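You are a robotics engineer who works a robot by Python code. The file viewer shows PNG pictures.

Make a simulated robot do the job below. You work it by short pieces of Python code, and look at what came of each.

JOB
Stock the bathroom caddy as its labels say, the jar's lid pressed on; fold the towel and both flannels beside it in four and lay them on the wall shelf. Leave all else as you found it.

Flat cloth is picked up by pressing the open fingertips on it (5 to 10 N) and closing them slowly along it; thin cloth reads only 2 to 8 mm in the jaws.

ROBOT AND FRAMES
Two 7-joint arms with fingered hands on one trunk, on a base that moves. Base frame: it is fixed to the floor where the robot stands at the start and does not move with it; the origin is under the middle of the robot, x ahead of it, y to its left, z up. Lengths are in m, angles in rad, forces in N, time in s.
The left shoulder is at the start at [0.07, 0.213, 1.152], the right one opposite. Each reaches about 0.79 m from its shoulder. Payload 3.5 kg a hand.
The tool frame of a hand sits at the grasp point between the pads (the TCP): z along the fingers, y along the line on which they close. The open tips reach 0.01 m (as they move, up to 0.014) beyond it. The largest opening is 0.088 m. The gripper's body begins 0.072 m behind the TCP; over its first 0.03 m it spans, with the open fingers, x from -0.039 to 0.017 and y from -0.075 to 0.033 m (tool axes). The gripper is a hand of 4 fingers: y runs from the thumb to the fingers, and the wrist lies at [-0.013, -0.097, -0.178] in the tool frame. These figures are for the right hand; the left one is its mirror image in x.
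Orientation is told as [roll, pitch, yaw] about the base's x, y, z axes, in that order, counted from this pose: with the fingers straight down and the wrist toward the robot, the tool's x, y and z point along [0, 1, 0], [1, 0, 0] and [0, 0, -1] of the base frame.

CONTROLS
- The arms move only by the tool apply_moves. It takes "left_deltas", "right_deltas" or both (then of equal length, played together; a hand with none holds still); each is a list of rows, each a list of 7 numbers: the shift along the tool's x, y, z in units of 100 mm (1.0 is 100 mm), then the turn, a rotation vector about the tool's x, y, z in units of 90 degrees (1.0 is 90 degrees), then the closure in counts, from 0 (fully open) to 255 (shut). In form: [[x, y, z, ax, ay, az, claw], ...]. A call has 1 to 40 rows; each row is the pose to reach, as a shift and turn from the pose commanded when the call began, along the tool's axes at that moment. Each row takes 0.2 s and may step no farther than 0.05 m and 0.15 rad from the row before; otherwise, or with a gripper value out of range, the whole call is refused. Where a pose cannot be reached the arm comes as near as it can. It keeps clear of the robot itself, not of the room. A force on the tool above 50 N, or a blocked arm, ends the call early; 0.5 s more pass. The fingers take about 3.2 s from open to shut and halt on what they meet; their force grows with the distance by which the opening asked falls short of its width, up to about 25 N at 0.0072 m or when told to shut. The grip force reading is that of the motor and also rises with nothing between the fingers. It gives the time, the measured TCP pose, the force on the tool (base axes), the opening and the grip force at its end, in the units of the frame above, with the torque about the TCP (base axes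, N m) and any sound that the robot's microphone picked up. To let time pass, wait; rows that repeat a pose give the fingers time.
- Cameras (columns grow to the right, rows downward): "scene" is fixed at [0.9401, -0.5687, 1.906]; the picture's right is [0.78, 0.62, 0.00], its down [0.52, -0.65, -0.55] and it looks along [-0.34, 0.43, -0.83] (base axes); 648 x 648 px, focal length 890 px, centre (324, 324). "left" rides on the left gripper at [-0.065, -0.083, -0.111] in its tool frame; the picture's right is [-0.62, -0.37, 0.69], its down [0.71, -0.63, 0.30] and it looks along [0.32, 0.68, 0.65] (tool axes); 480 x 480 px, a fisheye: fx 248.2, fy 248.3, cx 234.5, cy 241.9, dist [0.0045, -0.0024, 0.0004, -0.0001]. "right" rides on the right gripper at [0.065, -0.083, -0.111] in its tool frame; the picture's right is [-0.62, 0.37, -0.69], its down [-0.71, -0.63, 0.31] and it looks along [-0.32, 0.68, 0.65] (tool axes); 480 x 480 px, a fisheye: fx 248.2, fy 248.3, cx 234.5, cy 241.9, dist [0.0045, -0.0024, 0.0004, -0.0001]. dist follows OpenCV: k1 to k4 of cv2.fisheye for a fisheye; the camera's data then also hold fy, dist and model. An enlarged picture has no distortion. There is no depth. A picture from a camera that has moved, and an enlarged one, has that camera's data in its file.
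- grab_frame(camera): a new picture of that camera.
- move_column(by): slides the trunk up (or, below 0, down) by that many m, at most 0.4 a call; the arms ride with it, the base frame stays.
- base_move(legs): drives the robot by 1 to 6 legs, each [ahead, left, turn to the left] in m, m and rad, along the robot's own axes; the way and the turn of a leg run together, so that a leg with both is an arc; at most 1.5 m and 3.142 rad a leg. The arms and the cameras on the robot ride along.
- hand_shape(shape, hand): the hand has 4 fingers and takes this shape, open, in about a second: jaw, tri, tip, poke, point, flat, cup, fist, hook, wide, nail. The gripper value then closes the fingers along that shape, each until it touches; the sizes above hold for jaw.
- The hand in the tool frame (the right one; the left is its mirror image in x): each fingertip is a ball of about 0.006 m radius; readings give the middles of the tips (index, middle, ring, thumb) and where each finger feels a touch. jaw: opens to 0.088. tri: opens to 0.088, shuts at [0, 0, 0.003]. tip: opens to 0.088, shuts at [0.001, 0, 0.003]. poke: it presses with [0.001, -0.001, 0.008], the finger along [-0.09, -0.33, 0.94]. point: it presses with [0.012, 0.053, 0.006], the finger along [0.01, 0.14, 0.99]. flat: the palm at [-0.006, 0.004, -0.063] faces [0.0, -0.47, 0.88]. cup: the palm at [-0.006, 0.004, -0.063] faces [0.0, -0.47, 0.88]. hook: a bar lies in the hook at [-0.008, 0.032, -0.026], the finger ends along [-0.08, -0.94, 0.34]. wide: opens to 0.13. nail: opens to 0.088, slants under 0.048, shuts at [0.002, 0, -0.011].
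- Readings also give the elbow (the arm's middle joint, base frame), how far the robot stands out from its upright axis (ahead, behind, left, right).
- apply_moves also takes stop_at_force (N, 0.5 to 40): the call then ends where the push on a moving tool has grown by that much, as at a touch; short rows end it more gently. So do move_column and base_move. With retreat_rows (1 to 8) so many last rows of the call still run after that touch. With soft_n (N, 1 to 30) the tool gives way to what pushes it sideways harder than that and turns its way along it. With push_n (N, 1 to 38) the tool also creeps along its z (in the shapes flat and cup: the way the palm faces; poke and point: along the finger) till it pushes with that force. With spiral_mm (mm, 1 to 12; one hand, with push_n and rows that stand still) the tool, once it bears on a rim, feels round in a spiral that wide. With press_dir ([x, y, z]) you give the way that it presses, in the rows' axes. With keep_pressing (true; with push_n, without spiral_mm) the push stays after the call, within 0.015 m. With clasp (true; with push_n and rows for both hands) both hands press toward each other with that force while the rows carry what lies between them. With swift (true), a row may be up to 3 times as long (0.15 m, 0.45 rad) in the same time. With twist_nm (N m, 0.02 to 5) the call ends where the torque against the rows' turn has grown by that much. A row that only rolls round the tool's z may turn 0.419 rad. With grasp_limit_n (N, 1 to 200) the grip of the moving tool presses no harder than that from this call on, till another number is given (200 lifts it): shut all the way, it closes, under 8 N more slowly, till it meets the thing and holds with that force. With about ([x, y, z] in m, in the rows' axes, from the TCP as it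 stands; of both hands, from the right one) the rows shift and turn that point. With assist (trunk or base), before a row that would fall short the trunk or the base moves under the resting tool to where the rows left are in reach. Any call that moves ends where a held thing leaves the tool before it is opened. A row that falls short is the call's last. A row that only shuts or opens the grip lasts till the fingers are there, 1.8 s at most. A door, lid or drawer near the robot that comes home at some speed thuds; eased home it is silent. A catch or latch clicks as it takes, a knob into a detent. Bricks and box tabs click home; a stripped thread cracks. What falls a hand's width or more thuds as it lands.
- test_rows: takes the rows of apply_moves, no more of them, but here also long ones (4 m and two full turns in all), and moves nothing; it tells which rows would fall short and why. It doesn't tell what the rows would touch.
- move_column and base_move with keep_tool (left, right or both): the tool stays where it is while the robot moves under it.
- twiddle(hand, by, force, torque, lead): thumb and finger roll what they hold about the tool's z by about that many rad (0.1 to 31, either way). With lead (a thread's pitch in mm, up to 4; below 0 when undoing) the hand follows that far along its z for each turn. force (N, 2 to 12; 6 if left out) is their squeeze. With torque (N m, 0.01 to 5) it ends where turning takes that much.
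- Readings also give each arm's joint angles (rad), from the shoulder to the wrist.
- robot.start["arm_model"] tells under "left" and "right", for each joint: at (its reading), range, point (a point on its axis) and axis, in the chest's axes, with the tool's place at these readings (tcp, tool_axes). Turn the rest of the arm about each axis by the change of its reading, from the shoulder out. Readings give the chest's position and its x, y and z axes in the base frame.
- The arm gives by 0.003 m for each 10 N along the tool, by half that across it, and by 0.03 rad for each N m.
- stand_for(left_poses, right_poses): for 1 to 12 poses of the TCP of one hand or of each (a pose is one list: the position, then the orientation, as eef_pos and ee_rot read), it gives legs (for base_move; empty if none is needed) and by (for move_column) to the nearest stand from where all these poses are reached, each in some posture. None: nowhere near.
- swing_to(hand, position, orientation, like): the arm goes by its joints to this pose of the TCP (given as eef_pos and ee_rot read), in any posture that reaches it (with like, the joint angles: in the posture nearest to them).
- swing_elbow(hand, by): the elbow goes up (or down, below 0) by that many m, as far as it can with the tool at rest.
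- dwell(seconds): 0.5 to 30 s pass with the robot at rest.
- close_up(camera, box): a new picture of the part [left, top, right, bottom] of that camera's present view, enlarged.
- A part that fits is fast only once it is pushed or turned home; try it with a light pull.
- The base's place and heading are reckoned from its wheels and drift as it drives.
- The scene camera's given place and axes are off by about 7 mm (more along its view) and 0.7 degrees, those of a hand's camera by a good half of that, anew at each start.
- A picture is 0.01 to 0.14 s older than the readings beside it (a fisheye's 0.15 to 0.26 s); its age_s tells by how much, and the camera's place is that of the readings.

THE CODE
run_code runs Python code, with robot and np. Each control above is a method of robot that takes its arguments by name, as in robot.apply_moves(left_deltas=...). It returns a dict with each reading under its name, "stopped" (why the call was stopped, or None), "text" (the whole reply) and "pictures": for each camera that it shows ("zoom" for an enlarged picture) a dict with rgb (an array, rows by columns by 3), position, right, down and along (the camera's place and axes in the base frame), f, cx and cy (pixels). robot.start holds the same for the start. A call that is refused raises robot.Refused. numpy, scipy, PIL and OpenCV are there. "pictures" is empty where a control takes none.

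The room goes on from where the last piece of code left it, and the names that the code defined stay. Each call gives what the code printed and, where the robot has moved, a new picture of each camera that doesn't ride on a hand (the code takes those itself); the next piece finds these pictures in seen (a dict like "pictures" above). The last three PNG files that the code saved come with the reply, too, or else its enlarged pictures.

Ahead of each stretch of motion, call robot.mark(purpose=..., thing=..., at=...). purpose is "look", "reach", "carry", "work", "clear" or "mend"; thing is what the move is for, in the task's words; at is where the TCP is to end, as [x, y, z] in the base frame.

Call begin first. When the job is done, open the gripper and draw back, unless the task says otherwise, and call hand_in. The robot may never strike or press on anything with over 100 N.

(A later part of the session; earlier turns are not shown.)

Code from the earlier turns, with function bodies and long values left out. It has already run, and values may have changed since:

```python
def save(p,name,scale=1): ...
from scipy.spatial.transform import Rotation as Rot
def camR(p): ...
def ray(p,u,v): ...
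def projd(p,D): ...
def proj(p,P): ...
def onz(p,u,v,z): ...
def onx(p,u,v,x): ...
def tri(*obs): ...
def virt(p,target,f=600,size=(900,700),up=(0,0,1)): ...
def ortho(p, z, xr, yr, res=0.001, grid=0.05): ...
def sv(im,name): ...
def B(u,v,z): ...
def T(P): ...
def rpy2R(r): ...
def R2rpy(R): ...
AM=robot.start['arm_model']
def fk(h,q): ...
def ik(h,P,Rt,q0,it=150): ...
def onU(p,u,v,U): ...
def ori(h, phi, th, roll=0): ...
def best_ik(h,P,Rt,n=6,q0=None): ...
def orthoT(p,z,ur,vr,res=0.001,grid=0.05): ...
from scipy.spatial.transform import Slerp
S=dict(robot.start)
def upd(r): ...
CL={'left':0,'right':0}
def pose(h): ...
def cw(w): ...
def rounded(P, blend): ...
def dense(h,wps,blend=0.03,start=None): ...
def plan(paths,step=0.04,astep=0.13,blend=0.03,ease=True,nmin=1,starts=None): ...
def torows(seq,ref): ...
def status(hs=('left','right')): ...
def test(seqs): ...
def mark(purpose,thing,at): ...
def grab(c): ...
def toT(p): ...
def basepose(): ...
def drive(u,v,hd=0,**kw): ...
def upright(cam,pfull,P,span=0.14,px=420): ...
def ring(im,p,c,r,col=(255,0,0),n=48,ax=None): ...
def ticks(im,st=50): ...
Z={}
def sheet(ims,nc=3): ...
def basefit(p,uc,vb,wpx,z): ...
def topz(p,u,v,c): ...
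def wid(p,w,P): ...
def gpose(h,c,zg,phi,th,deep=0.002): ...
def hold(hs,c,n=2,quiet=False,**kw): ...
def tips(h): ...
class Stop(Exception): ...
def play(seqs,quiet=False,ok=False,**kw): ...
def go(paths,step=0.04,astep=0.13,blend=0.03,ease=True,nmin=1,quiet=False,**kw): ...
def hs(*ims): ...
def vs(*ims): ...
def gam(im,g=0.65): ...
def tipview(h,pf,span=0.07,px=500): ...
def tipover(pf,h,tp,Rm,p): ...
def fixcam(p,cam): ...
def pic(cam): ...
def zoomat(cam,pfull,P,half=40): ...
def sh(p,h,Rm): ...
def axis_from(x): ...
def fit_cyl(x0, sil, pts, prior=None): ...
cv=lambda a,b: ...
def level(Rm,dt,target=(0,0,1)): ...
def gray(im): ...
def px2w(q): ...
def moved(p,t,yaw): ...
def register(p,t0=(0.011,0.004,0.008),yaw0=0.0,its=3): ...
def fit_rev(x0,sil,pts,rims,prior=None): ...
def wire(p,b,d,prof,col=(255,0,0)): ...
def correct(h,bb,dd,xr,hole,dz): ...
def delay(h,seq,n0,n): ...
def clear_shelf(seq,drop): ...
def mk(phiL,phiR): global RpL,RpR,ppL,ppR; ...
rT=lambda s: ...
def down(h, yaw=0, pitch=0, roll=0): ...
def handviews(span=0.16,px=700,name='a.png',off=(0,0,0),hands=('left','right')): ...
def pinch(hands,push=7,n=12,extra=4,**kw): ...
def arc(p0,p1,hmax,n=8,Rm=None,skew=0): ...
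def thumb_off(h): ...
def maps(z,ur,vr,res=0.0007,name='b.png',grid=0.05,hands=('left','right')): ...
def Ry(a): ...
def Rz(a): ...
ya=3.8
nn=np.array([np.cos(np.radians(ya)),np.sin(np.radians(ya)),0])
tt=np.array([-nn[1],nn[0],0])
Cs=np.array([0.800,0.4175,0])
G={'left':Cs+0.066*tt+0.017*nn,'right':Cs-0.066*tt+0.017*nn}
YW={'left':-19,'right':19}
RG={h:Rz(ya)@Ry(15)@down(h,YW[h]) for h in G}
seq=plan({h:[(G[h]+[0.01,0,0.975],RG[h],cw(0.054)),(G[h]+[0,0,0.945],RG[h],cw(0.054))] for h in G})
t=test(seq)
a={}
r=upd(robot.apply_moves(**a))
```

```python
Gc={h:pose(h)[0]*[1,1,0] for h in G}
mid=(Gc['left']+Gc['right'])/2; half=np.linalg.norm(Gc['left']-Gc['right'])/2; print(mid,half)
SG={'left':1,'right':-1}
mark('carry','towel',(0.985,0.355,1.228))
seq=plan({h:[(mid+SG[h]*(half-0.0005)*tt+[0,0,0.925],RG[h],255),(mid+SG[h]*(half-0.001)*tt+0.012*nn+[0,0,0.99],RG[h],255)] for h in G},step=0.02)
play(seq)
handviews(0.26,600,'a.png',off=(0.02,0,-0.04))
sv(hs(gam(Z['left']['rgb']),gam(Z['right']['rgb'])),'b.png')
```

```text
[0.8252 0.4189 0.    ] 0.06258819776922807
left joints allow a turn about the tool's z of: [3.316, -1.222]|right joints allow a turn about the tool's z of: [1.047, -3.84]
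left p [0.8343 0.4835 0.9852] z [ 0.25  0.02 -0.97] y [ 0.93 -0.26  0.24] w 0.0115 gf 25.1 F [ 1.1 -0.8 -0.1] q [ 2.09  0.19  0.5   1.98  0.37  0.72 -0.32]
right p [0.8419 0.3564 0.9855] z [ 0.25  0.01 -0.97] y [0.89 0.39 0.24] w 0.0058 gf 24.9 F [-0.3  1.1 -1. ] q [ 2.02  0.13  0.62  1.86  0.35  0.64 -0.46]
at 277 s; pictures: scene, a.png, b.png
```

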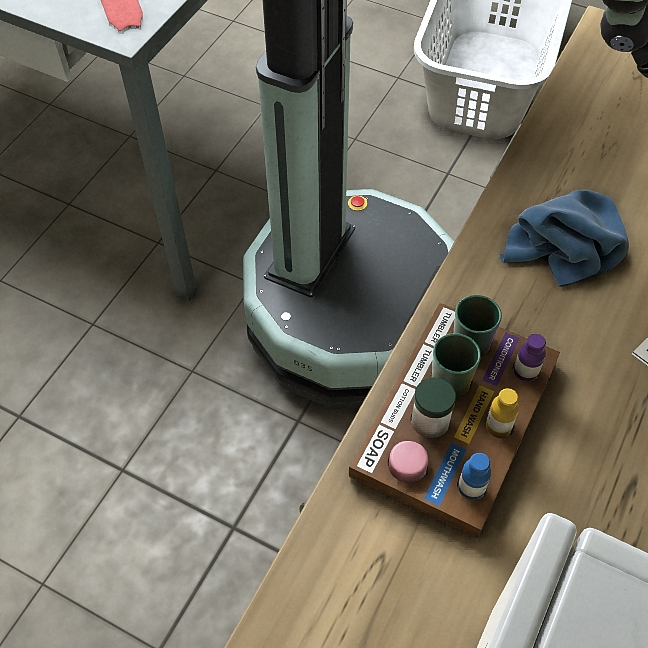

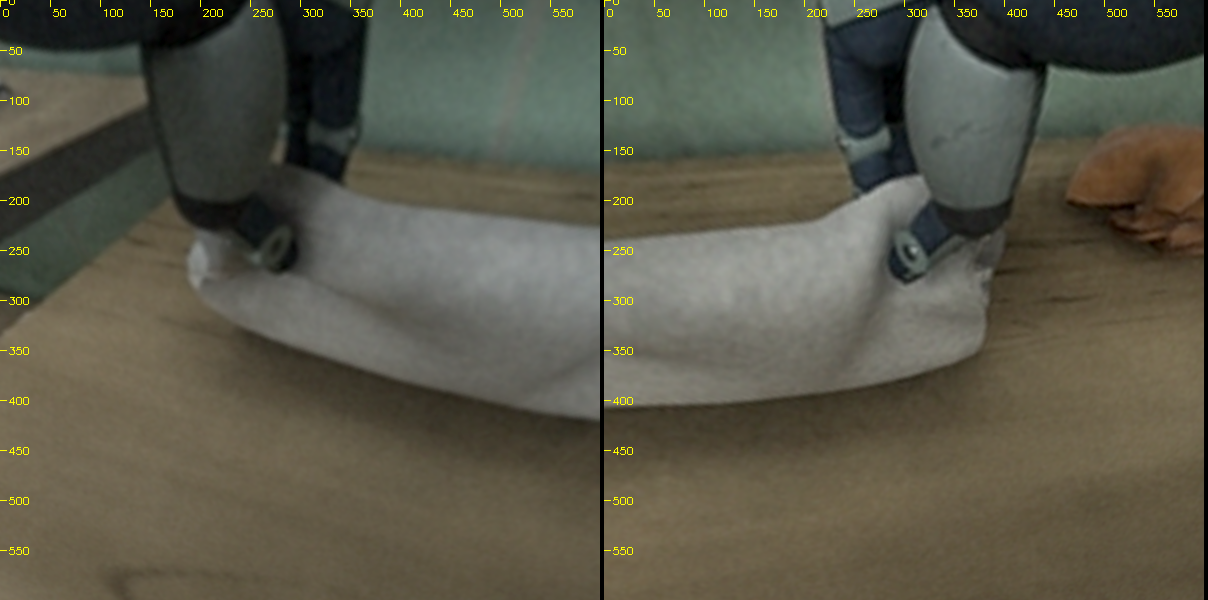

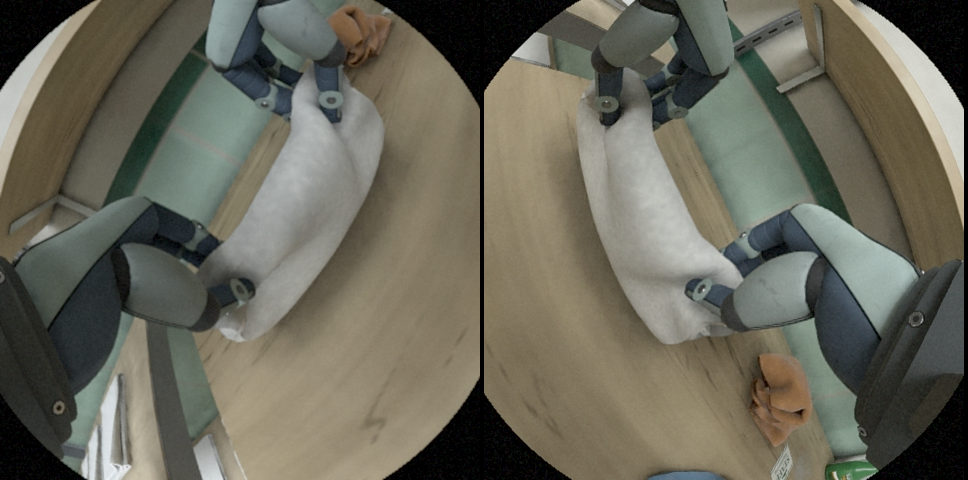

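```python
mark('mend','towel',(*(mid-half*tt)[:2],0.917))
RG2={h:Rz(ya)@Ry(5)@down(h,YW[h]) for h in G}
seq=plan({h:[(mid+SG[h]*(half-0.001)*tt+0.008*nn+[0,0,0.94],RG[h],255),(mid+SG[h]*(half-0.001)*tt+0.003*nn+[0,0,0.917],RG2[h],255)] for h in G},step=0.015)
play(seq)
handviews(0.22,600,'a.png',off=(0.02,0,0))
```

```text
left joints allow a turn about the tool's z of: [4.189, -1.222]|right joints allow a turn about the tool's z of: [1.222, -2.269]
left p [0.8235 0.48   0.9195] z [ 0.09  0.01 -1.  ] y [ 0.96 -0.26  0.08] w 0.0102 gf 24.8 F [ 1.  -1.1  5.1] q [ 1.94  0.16  0.48  1.83  0.3   0.56 -0.36]
right p [0.8331 0.3577 0.9209] z [ 0.1   0.01 -1.  ] y [0.92 0.38 0.1 ] w 0.0054 gf 24.7 F [0.2 0.3 6.2] q [ 1.87  0.1   0.6   1.7   0.31  0.5  -0.49]
at 279 s; pictures: scene, a.png
```

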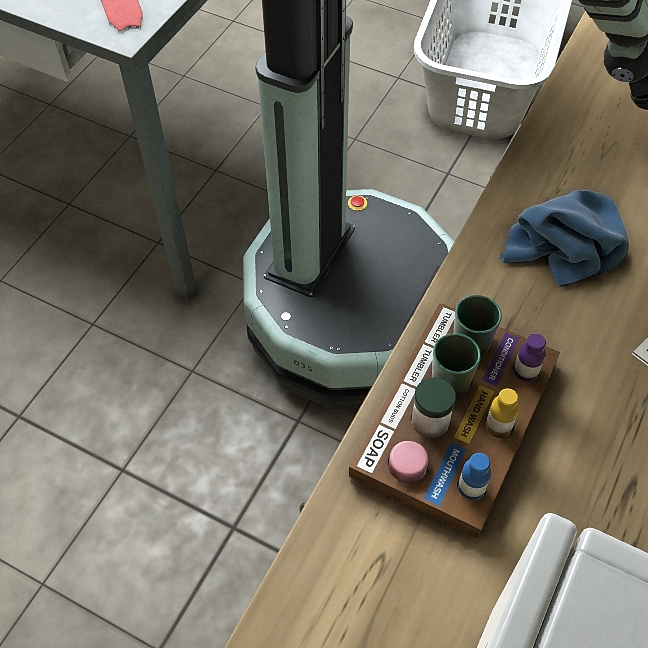

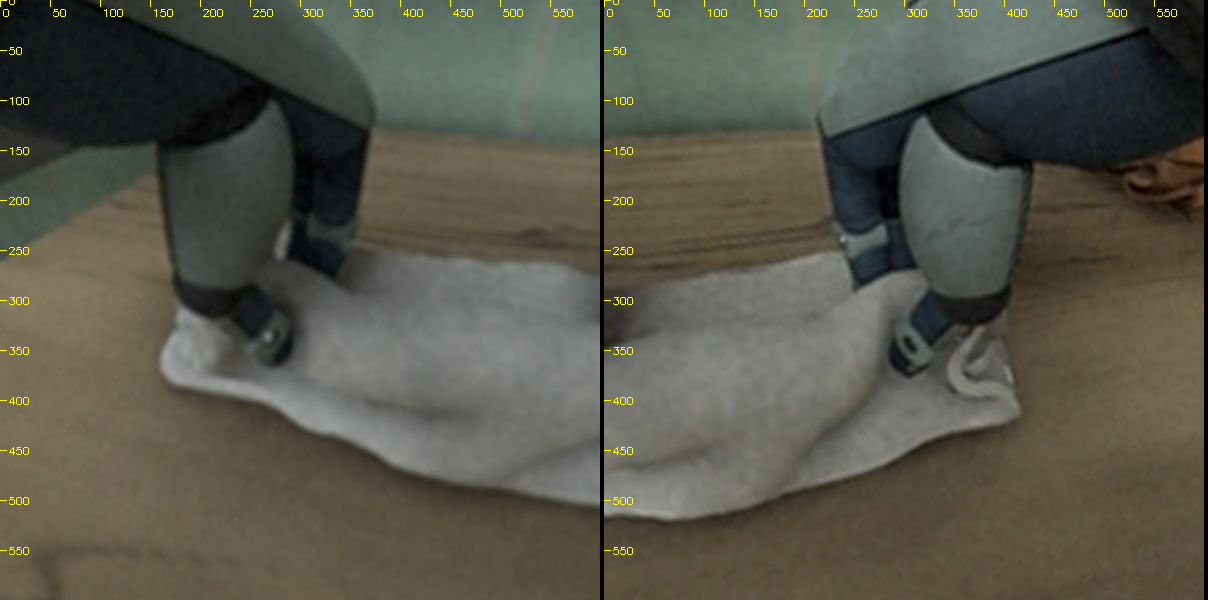

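```python
maps(0.905,(0.72,1.02),(0.25,0.60),res=0.0006,name='b.png')
sv(hs(gam(Z['left']['rgb']),gam(Z['right']['rgb'])),'a.png')
vl=virt(Z['left'],(0.83,0.36,0.905),f=1100,size=(700,500)); vr=virt(Z['right'],(0.82,0.48,0.905),f=1100,size=(700,500))
sv(hs(gam(vl['rgb']),gam(vr['rgb'])),'c.png')
```

```text
at 279 s; pictures: b.png, a.png, c.png
```

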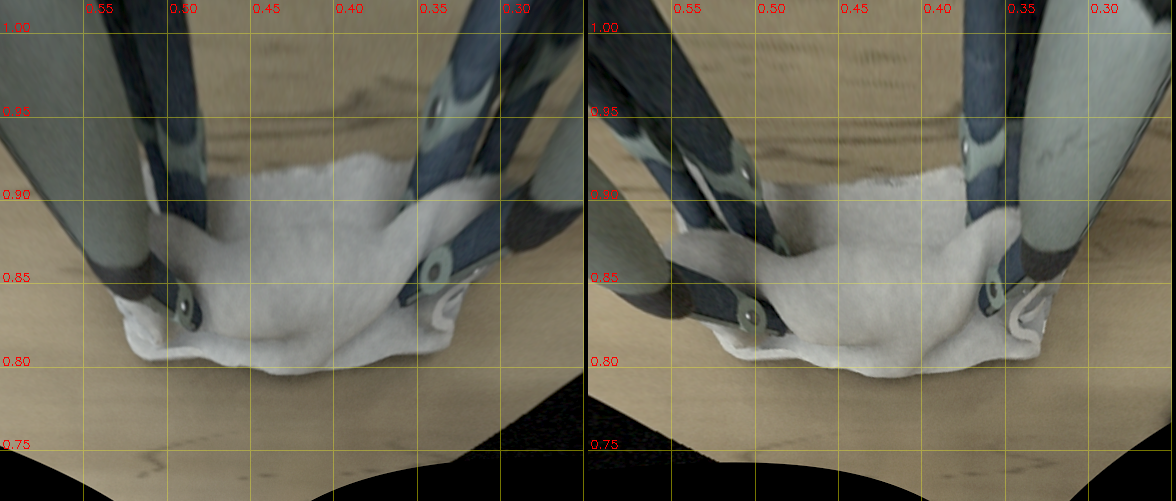

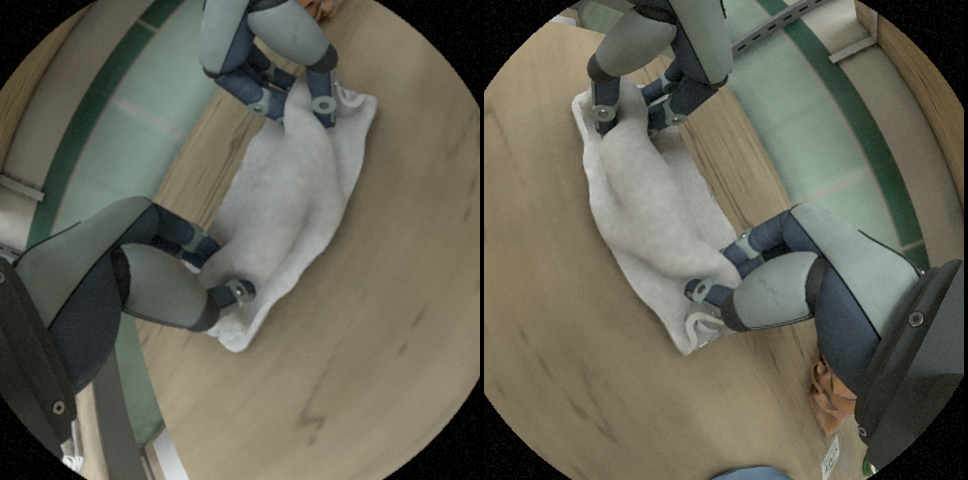

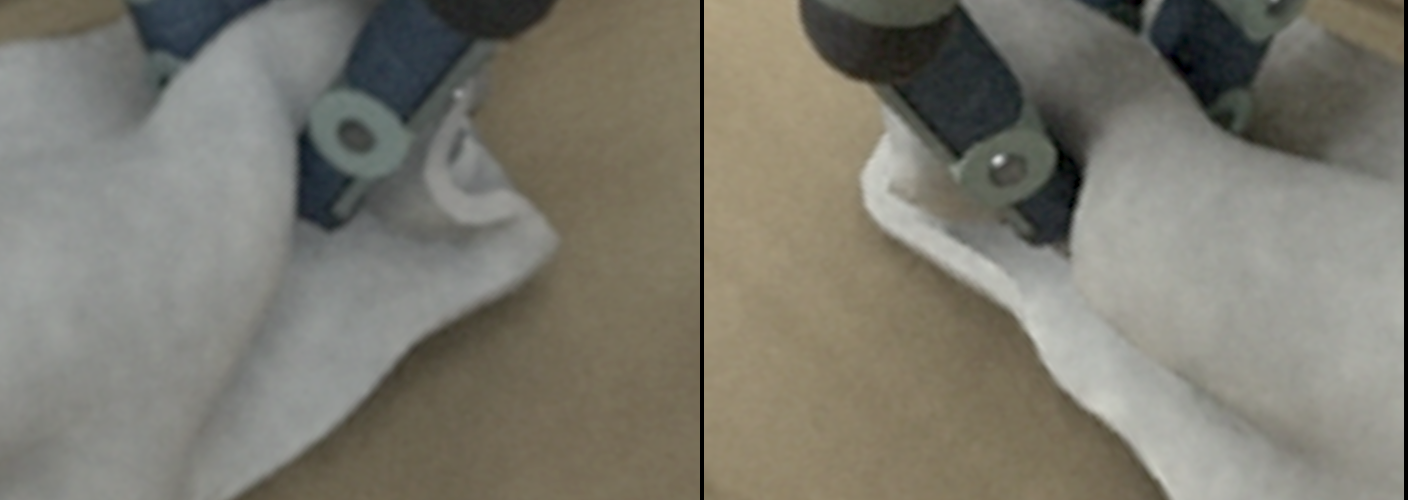

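```python
mark('mend','towel',(0.74,0.356,0.925))
seq=plan({h:[(mid+SG[h]*(half-0.001)*tt-0.012*nn+[0,0,0.945],RG2[h],255),(mid+SG[h]*(half-0.001)*tt+[-0.06,0,0.94],RG2[h],255),(mid+SG[h]*(half-0.001)*tt+[-0.09,0,0.928],RG2[h],255)] for h in G},step=0.015,blend=0.015)
t=test(seq)
if 'every row' in t['text']:
    play(seq)
    maps(0.905,(0.65,0.95),(0.25,0.60),res=0.0006,name='b.png')
    sv(hs(gam(Z['left']['rgb']),gam(Z['right']['rgb'])),'a.png')
    ps=pic('scene'); z=robot.close_up(camera='scene',box=[500,20,648,168]); sv(z['pictures']['zoom']['rgb'],'c.png')
```

```text
10 rows: every row is in reach
left fingertips at the last pose, as now bent (base frame): [[0.642, 0.606, 0.924], [0.642, 0.617, 0.924], [0.639, 0.632, 0.926], [0.624, 0.609, 0.925]]
right fingertips at the last pose, as now bent (base frame): [[0.67, 0.497, 0.922], [0.671, 0.484, 0.924], [0.676, 0.471, 0.926], [0.654, 0.49, 0.924]]
left joints allow a turn about the tool's z of: [2.967, 0.0]|right joints allow a turn about the tool's z of: [0.873, -2.793]
left p [0.7312 0.4817 0.9259] z [ 0.09  0.01 -1.  ] y [ 0.96 -0.26  0.08] w 0.0086 gf 25.3 F [ 0.8  0.  -0.2] q [ 1.98  0.16  0.52  2.18  0.48  0.84 -0.13]
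right p [0.7387 0.3566 0.9253] z [ 0.08  0.   -1.  ] y [0.92 0.39 0.07] w 0.0051 gf 25.2 F [ 0.2 -0.4 -0.1] q [ 1.93  0.1   0.64  2.06  0.47  0.74 -0.29]
at 282 s; pictures: scene, b.png, a.png, c.png
```

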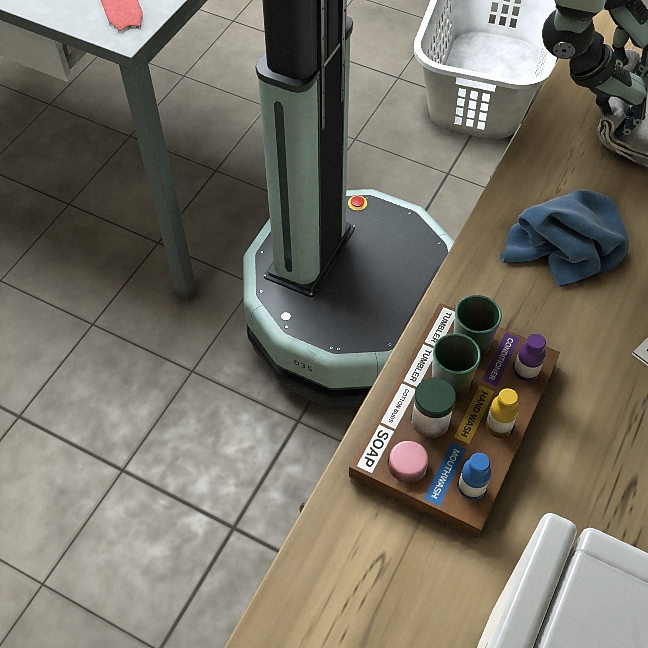

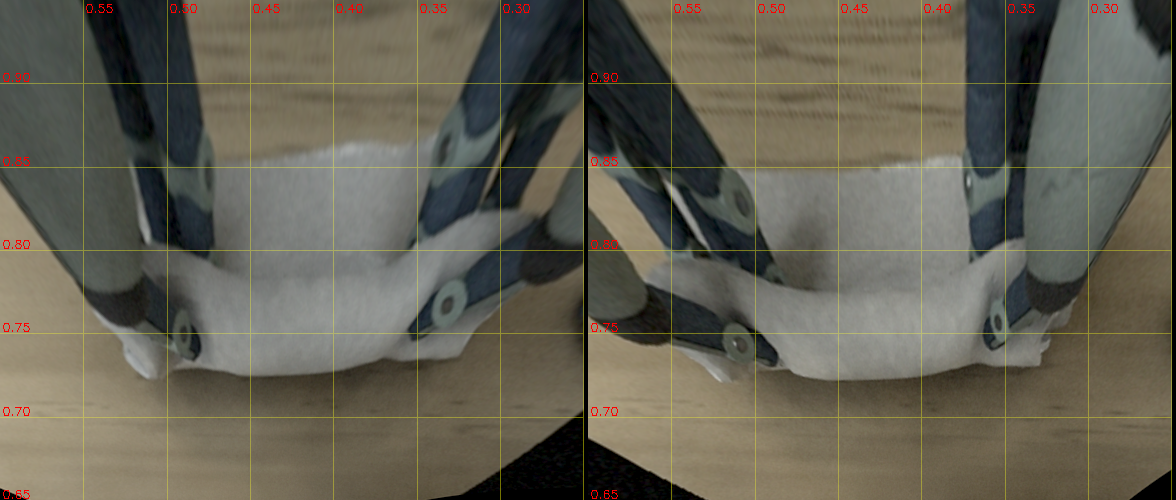

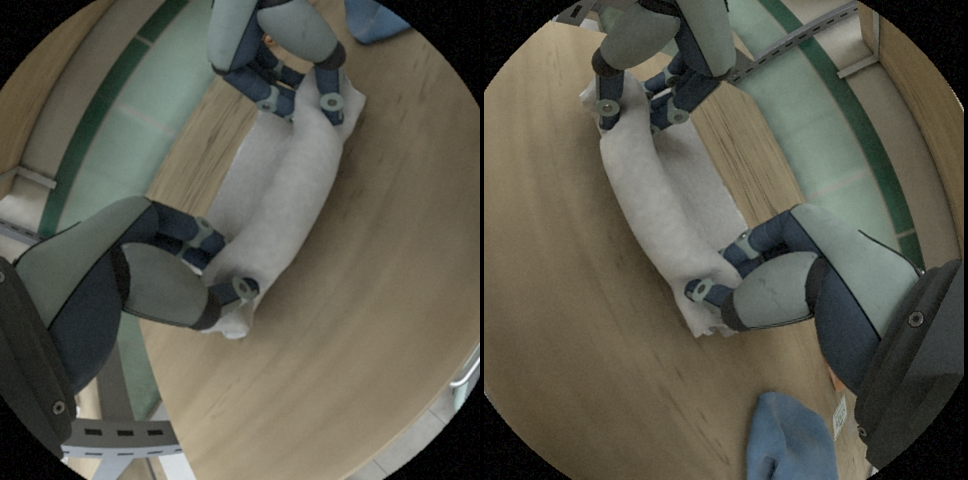

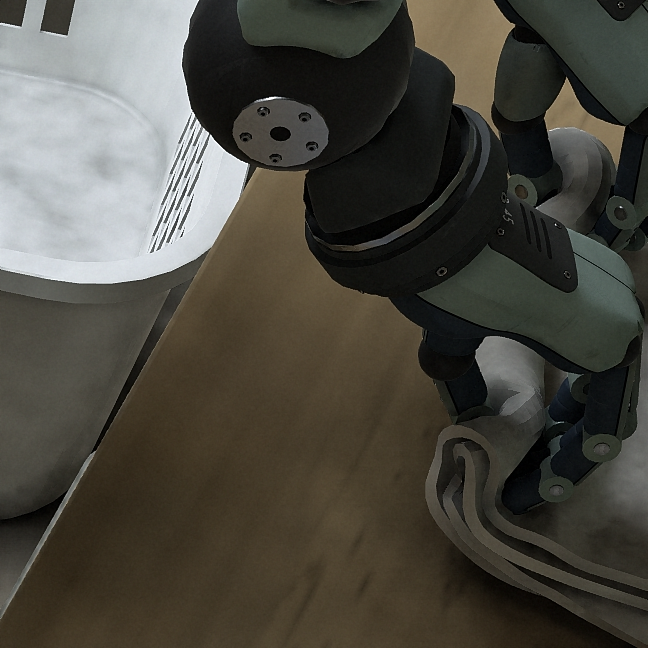

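```python
print(np.round(AM['left']['range'],2).tolist()); print(np.round(AM['right']['range'],2).tolist())
print(basepose(), {k:v for k,v in S.items() if 'stands' in k or 'elbow' in k or 'trunk' in k})
for pit in (20,30,40,50):
    for yw in (19,):
        seq=plan({h:[((0.66,0.419+SG[h]*0.063,0.92),RG2[h]),((0.60,0.419+SG[h]*0.066,0.90),Ry(pit)@down(h,-SG[h]*yw))] for h in G})
        print(pit,yw); t=robot.test_rows(**{h+'_deltas':torows(s,pose(h)) for h,s in seq.items()}); print('\n'.join(l for l in t['text'].split('\n') if 'fingertips' not in l))
```

```text
[[-1.15, 2.97], [-0.4, 2.57], [-2.57, 2.57], [0.03, 2.51], [-1.47, 1.47], [-2.01, 2.01], [-3.0, 3.0]]
[[-1.15, 2.97], [-0.4, 2.57], [-2.57, 2.57], [0.03, 2.51], [-1.47, 1.47], [-2.01, 2.01], [-3.0, 3.0]]
[ 0.2877  0.3901 -0.007 ] {'left_elbow': [0.5129, 0.741, 1.3609], 'right_elbow': [0.6018, 0.2802, 1.3479], 'trunk travel left (down, up)': [-0.829, 0.011], 'stands out': [0.49, 0.26, 0.31, 0.3]}
20 19
left hand would fall short: row 4, 5, 6 (row 4: joint 5 at its end (1 is at the shoulder); short by 0.024 m and 0.105 rad; another posture of the arm reaches the last pose; with assist the robot looks for a place from which the rows are in reach)
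30 19
left hand would fall short: row 4, 5, 6, 7, 8 (row 4: the arm can't take that pose from this posture; short by 0.012 m and 0.07 rad; another posture of the arm reaches the last pose; with assist the robot looks for a place from which the rows are in reach)
40 19
left hand would fall short: row 4, 5, 6, 7, 8, 9 (row 4: the arm would meet the robot's body; short by 0.01 m and 0.087 rad; another posture of the arm reaches the last pose; with assist the robot looks for a place from which the rows are in reach)
right hand would fall short: row 7, 8, 9 (row 7: joint 6 at its end (1 is at the shoulder); short by 0.004 m and 0.035 rad; no clear posture reaches the last pose from here; it does with the base 0.071 m ahead and 0.071 to the left; it does with the tool turned by [-0.105, 0.227, -0.052] rad about the base axes; with assist the robot looks for a place from which the rows are in reach)
50 19
left hand would fall short: row 4, 5, 6, 7, 8, 9, 10 (row 4: joint 5 at its end (1 is at the shoulder); short by 0.008 m and 0.105 rad; another posture of the arm reaches the last pose; with assist the robot looks for a place from which the rows are in reach)
right hand would fall short: row 7, 8, 9, 10 (row 7: joint 6 at its end (1 is at the shoulder); short by 0.004 m and 0.052 rad; another posture of the arm reaches the last pose; with assist the robot looks for a place from which the rows are in reach)
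at 282 s; pictures: scene
```

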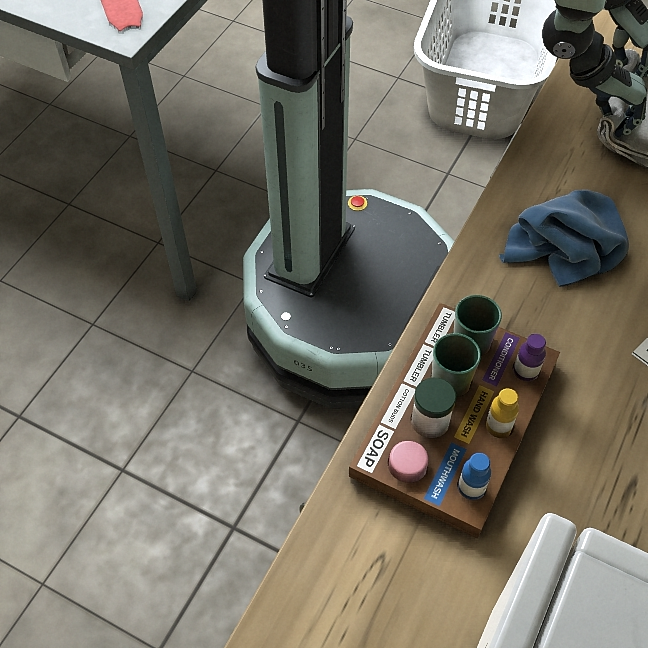

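```python
def tst(seq):
    t=robot.test_rows(**{h+'_deltas':torows(s,pose(h)) for h,s in seq.items()}); print('\n'.join(l for l in t['text'].split('\n') if 'fingertips' not in l)); return 'every row' in t['text']
for pit in (30,35,40,45):
    for dv in (0,-0.025):
        seq=plan({h:[((0.69,0.419+dv+SG[h]*0.066,0.895),Ry(pit)@down(h,-SG[h]*19))] for h in G})
        print(pit,dv); tst(seq)
```

```text
30 0
every row is in reach
30 -0.025
every row is in reach
35 0
every row is in reach
35 -0.025
every row is in reach
40 0
every row is in reach
40 -0.025
every row is in reach
45 0
every row is in reach
45 -0.025
every row is in reach
at 282 s; pictures: scene
```

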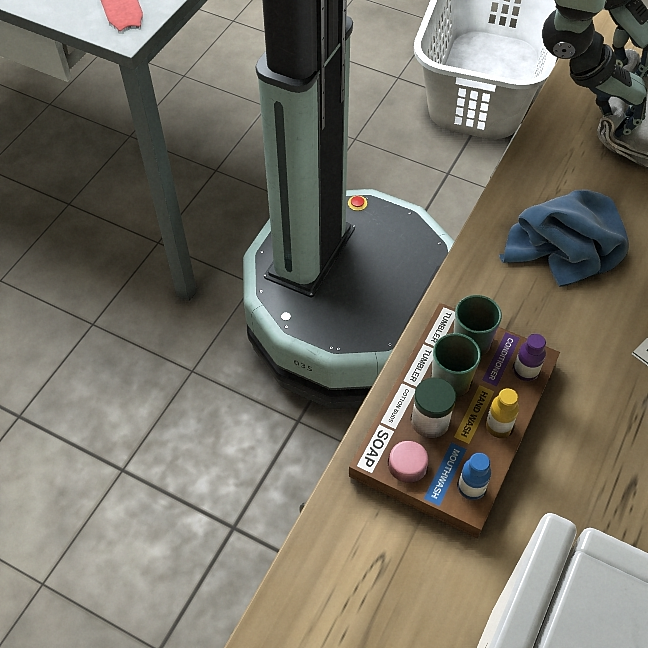

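```python
ps=pic('scene'); print('grey table leg foot',onz(ps,186,297,0.0))
mark('carry','towel',(0.655,0.357,0.925))
b=basepose(); drive(0.205,b[1],b[2]); status()
maps(0.890,(0.53,0.85),(0.25,0.60),res=0.0006,name='b.png')
z=robot.close_up(camera='scene',box=[500,20,648,168]); sv(gam(z['pictures']['zoom']['rgb'],0.7),'c.png')
```

```text
grey table leg foot [-0.1274  0.2937  0.    ]
base [ 0.2092  0.397  -0.012 ] None
left p [0.6501 0.4801 0.9264] z [ 0.09  0.01 -1.  ] y [ 0.96 -0.26  0.08] w 0.0061 gf 25.1 F [0.2 1.  0. ] q [ 1.99  0.16  0.52  2.18  0.47  0.84 -0.15]
right p [0.6565 0.3562 0.9255] z [ 0.08  0.   -1.  ] y [0.92 0.39 0.07] w 0.0051 gf 25.2 F [ 0.  -0.8 -0.1] q [ 1.93  0.1   0.65  2.06  0.47  0.74 -0.29]
at 284 s; pictures: scene, b.png, c.png
```

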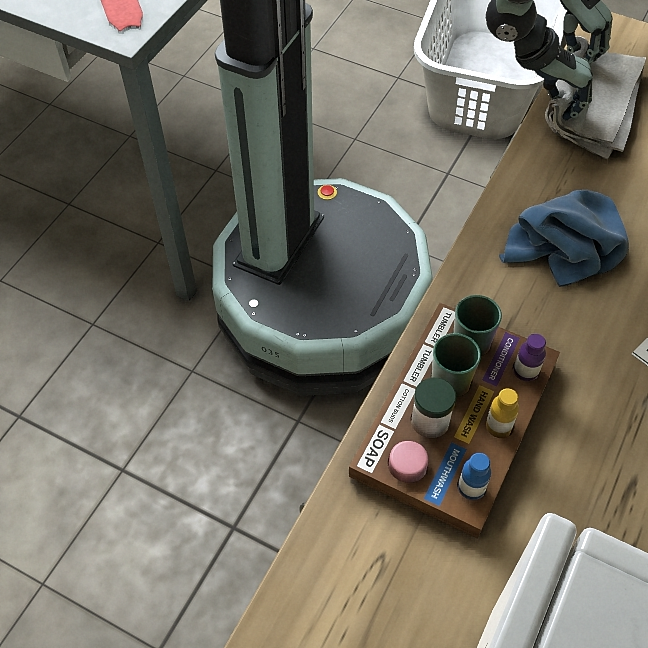

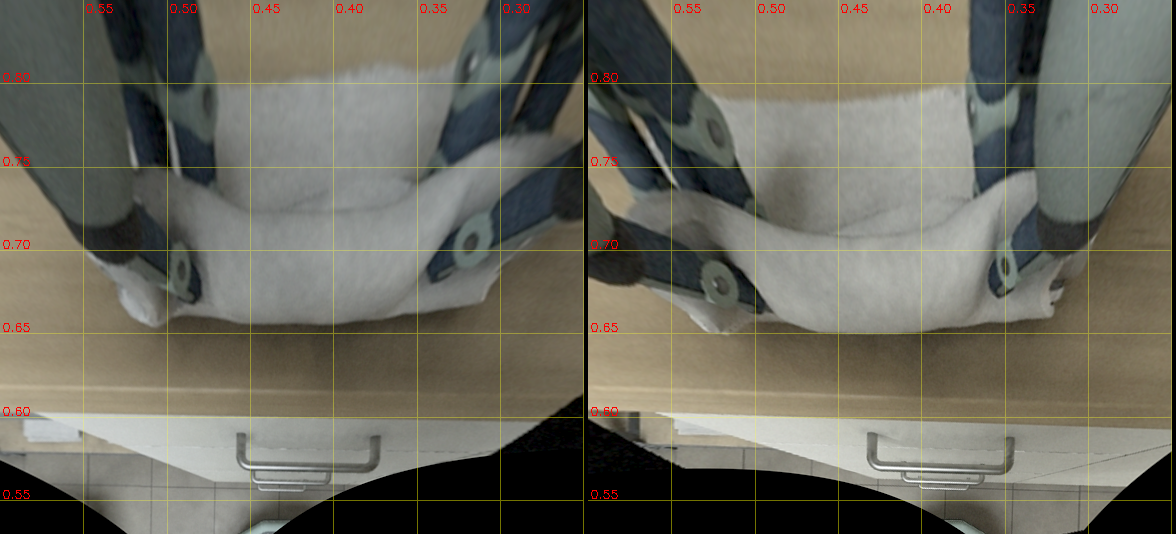

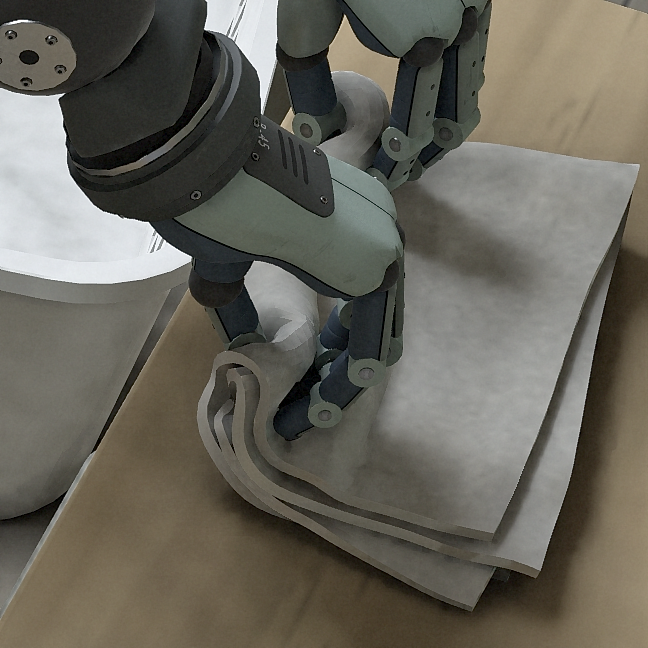

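```python
mid=(pose('left')[0]+pose('right')[0])/2*[1,1,0]; print(mid)
RG2={h:pose(h)[1] for h in G}; P0={h:pose(h)[0] for h in G}
mark('reach','towel',(*(P0['right']+[-0.022,-0.007,0])[:2],0.925))
seq={h:[(P0[h]+f*np.array([-0.022,SG[h]*0.007,0.0]),RG2[h],255+(cw(0.056)-255)*min(1,f*1.0+0.05)) for f in np.linspace(0,1,9)[1:]] for h in G}
for h in G: seq[h]+= [seq[h][-1]]*2
t=test(seq)
if 'every row' in t['text']:
    play(seq)
    for h in G: print(tips(h))
    maps(0.905,(0.53,0.85),(0.25,0.60),res=0.0006,name='b.png')
    z=robot.close_up(camera='scene',box=[500,20,648,168]); sv(gam(z['pictures']['zoom']['rgb'],0.7),'c.png')
```

```text
[0.6533 0.4181 0.    ]
10 rows: every row is in reach
left fingertips at the last pose, as now bent (base frame): [[0.54, 0.588, 0.923], [0.537, 0.605, 0.925], [0.533, 0.619, 0.927], [0.523, 0.59, 0.925]]
right fingertips at the last pose, as now bent (base frame): [[0.569, 0.47, 0.922], [0.57, 0.457, 0.924], [0.575, 0.445, 0.926], [0.553, 0.464, 0.924]]
left joints allow a turn about the tool's z of: [0.0, 0.0]|right joints allow a turn about the tool's z of: [1.047, -2.793]
left p [0.629  0.4871 0.9255] z [ 0.08  0.   -1.  ] y [ 0.96 -0.26  0.08] w 0.0563 gf 0.1 F [ 0.7 -0.  -0.1] q [ 1.98  0.16  0.51  2.26  0.5   0.91 -0.1 ]
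right p [0.6357 0.3492 0.9249] z [ 0.07  0.   -1.  ] y [0.92 0.39 0.07] w 0.055 gf 0.1 F [ 0.1 -0.4 -0.1] q [ 1.94  0.1   0.64  2.14  0.51  0.8  -0.23]
[[0.6611 0.4735 0.925 ]
 [0.6642 0.4874 0.9243]
 [0.6678 0.5009 0.9283]
 [0.5955 0.496  0.9194]]
[[0.6652 0.3673 0.9234]
 [0.6703 0.3542 0.9234]
 [0.6762 0.3408 0.9279]
 [0.6044 0.3358 0.92  ]]
at 286 s; pictures: scene, b.png, c.png
```

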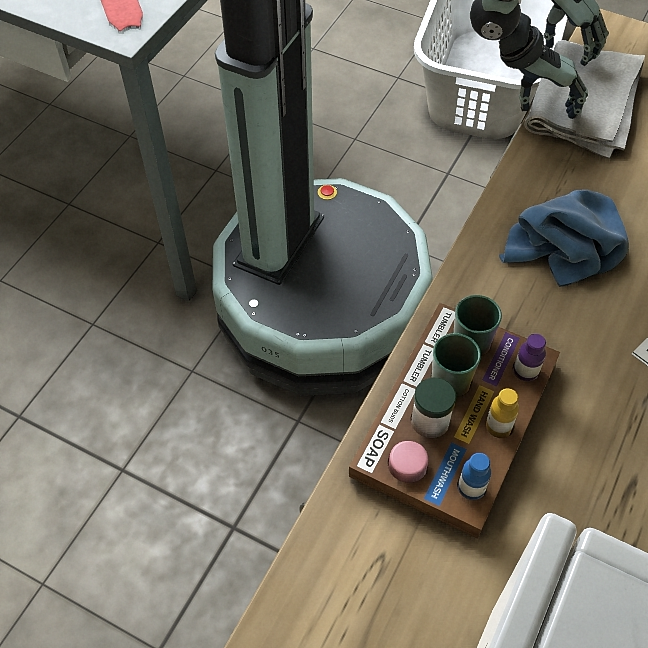

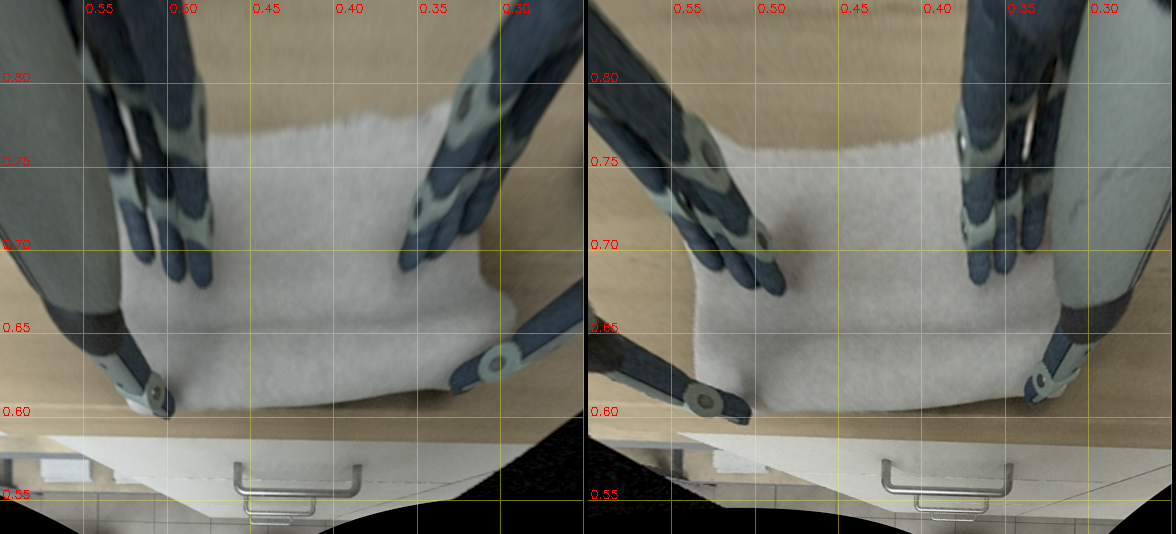

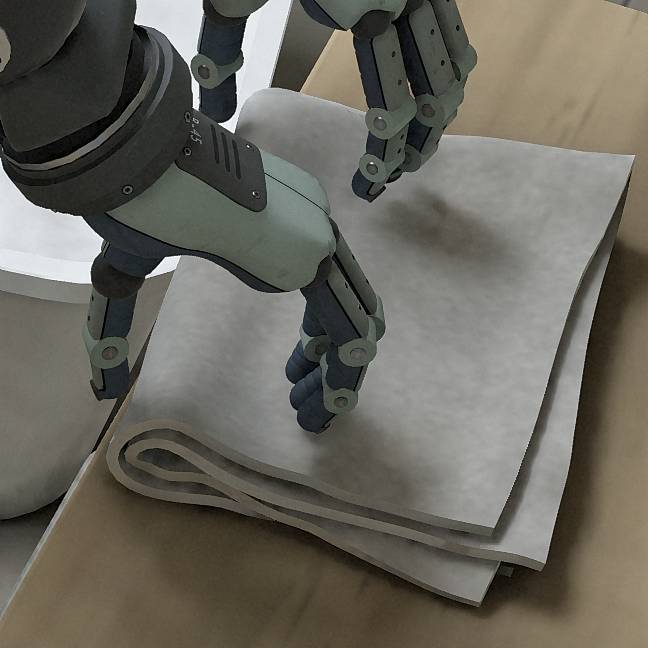

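```python
RE={h:Rz(2.5)@Ry(40)@down(h,YW[h]) for h in G}
ft={h:np.array(S[h+'_fingertips'])[0] for h in G}   # index tip in tool frame
FI={'left':np.array([0.645,0.4735,0.9105]),'right':np.array([0.650,0.367,0.9105])}
wp={}
for h in G:
    i0=tips(h)[0]; sl=Slerp([0,1],Rot.from_matrix([pose(h)[1],RE[h]])); w=[]
    for f in np.linspace(0,1,7)[1:]:
        Rm=sl(f).as_matrix(); q=i0+(FI[h]-i0)*np.array([min(1,1.8*f),f,f**2]); w.append((q-Rm@ft[h],Rm,CL[h]))
    wp[h]=w; print(h,w[-1][0], w[-1][0]+np.array(S[h+'_fingertips'])@RE[h].T)
seq=plan(wp,step=0.02,astep=0.1,blend=0.002)
mark('reach','towel',wp['right'][-1][0])
if tst(seq):
    r=play(seq)
    for h in G: print(tips(h))
    print([l for l in r['text'].split('\n') if 'touch' in l])
    z=robot.close_up(camera='scene',box=[480,20,648,188]); sv(gam(z['pictures']['zoom']['rgb'],0.7),'c.png')
    handviews(0.2,600,'a.png')
```

```text
left [0.6186 0.4882 0.893 ] [[0.645  0.4735 0.9105]
 [0.6481 0.4873 0.9123]
 [0.6488 0.5006 0.9181]
 [0.5948 0.4983 0.8691]]
right [0.6251 0.3497 0.8938] [[0.65   0.367  0.9105]
 [0.654  0.3537 0.913 ]
 [0.6562 0.34   0.9195]
 [0.6025 0.3374 0.871 ]]
every row is in reach
left joints allow a turn about the tool's z of: [0.873, -0.175]|right joints allow a turn about the tool's z of: [0.524, -0.524]
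left p [0.6188 0.4883 0.8944] z [ 0.65  0.03 -0.76] y [ 0.74 -0.29  0.61] w 0.057 gf 0.2 F [1.5 0.9 1. ] q [ 1.25  0.33  0.82  2.08  1.09  1.99 -0.07]
right p [0.624  0.3501 0.8946] z [ 0.65  0.03 -0.76] y [0.71 0.35 0.61] w 0.0563 gf 0.0 F [-2.4 -0.1 -1. ] q [ 1.34  0.11  0.75  2.    0.98  1.87 -0.11]
[[0.6451 0.4736 0.912 ]
 [0.6485 0.4872 0.9142]
 [0.6488 0.5007 0.9197]
 [0.595  0.4984 0.8704]]
[[0.6489 0.3672 0.9114]
 [0.6528 0.3539 0.9139]
 [0.6549 0.3402 0.9204]
 [0.5993 0.3371 0.8704]]
['right_touch: [-, -, -, [-0.0022, -0.0324, 0.0053]]']
at 288 s; pictures: scene, c.png, a.png
```

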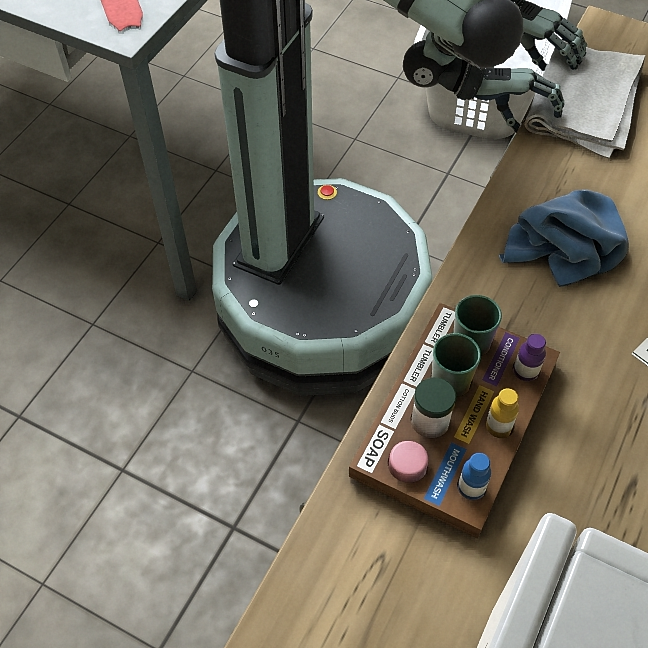

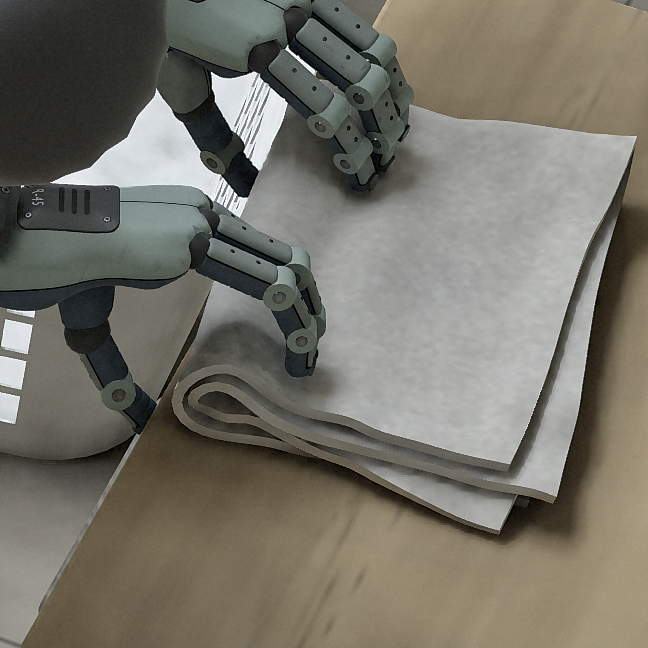

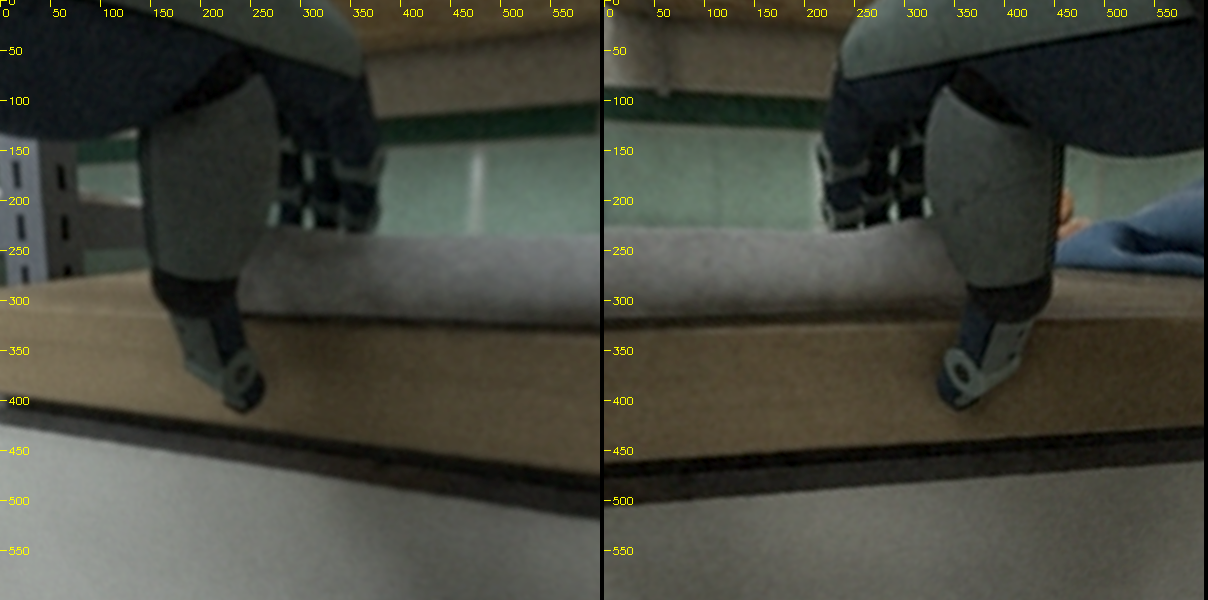

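```python
P0={h:pose(h)[0] for h in G}
mark('work','towel',P0['right']+[-0.037,0,-0.006])
r=go({h:[(P0[h]+[-0.002,0,-0.0065],RE[h],CL[h])] for h in G},step=0.004,ease=False)
print([l for l in r['text'].split('\n') if 'touch' in l])
for h in G: print(tips(h)[0])
```

```text
left joints allow a turn about the tool's z of: [0.873, -0.175]|right joints allow a turn about the tool's z of: [0.524, -0.524]
left p [0.6158 0.488  0.8878] z [ 0.64  0.02 -0.77] y [ 0.74 -0.3   0.61] w 0.0582 gf 0.0 F [2.5 0.8 3.5] q [ 1.25  0.31  0.79  2.06  1.09  1.99 -0.04]
right p [0.6227 0.3494 0.889 ] z [ 0.64  0.03 -0.77] y [0.71 0.36 0.61] w 0.0563 gf 0.1 F [-1.1 -0.2  1.2] q [ 1.34  0.09  0.73  1.99  0.98  1.86 -0.08]
['right_touch: [-, -, -, [-0.0001, -0.0293, 0.0065]]']
[0.6435 0.4722 0.9064]
[0.6484 0.366  0.9065]
at 289 s; pictures: scene
```

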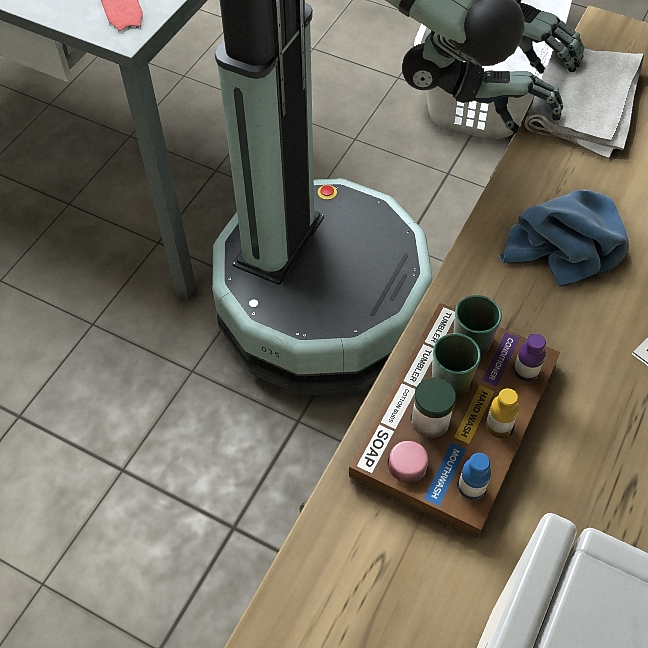

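```python
P1={h:pose(h)[0] for h in G}
seq=plan({h:[(P1[h]+[-0.034,0,-0.0005],RE[h],CL[h])] for h in G},step=0.008)
if tst(seq):
    r=play(seq)
    for h in G: print(tips(h))
    z=robot.close_up(camera='scene',box=[480,20,648,188]); sv(gam(z['pictures']['zoom']['rgb'],0.7),'c.png')
    handviews(0.2,600,'a.png')
```

```text
every row is in reach
left joints allow a turn about the tool's z of: [0.873, 0.0]|right joints allow a turn about the tool's z of: [0.175, -0.698]
left p [0.5827 0.4875 0.8885] z [ 0.65  0.03 -0.76] y [ 0.73 -0.29  0.61] w 0.056 gf 0.1 F [ 1.7 -0.3  3.7] q [ 1.44 -0.04  0.29  2.15  0.14  2.03 -0.4 ]
right p [0.5892 0.3503 0.8884] z [ 0.65  0.03 -0.76] y [0.71 0.35 0.61] w 0.0557 gf 0.1 F [0.2 0.2 2. ] q [ 1.24  0.14  0.77  2.04  0.93  1.99 -0.2 ]
[[0.6079 0.4721 0.9053]
 [0.6108 0.486  0.9081]
 [0.6127 0.5    0.9138]
 [0.559  0.4974 0.8644]]
[[0.6137 0.3665 0.9058]
 [0.6182 0.3536 0.9084]
 [0.6201 0.3404 0.9143]
 [0.5655 0.3385 0.866 ]]
at 291 s; pictures: scene, c.png, a.png
```

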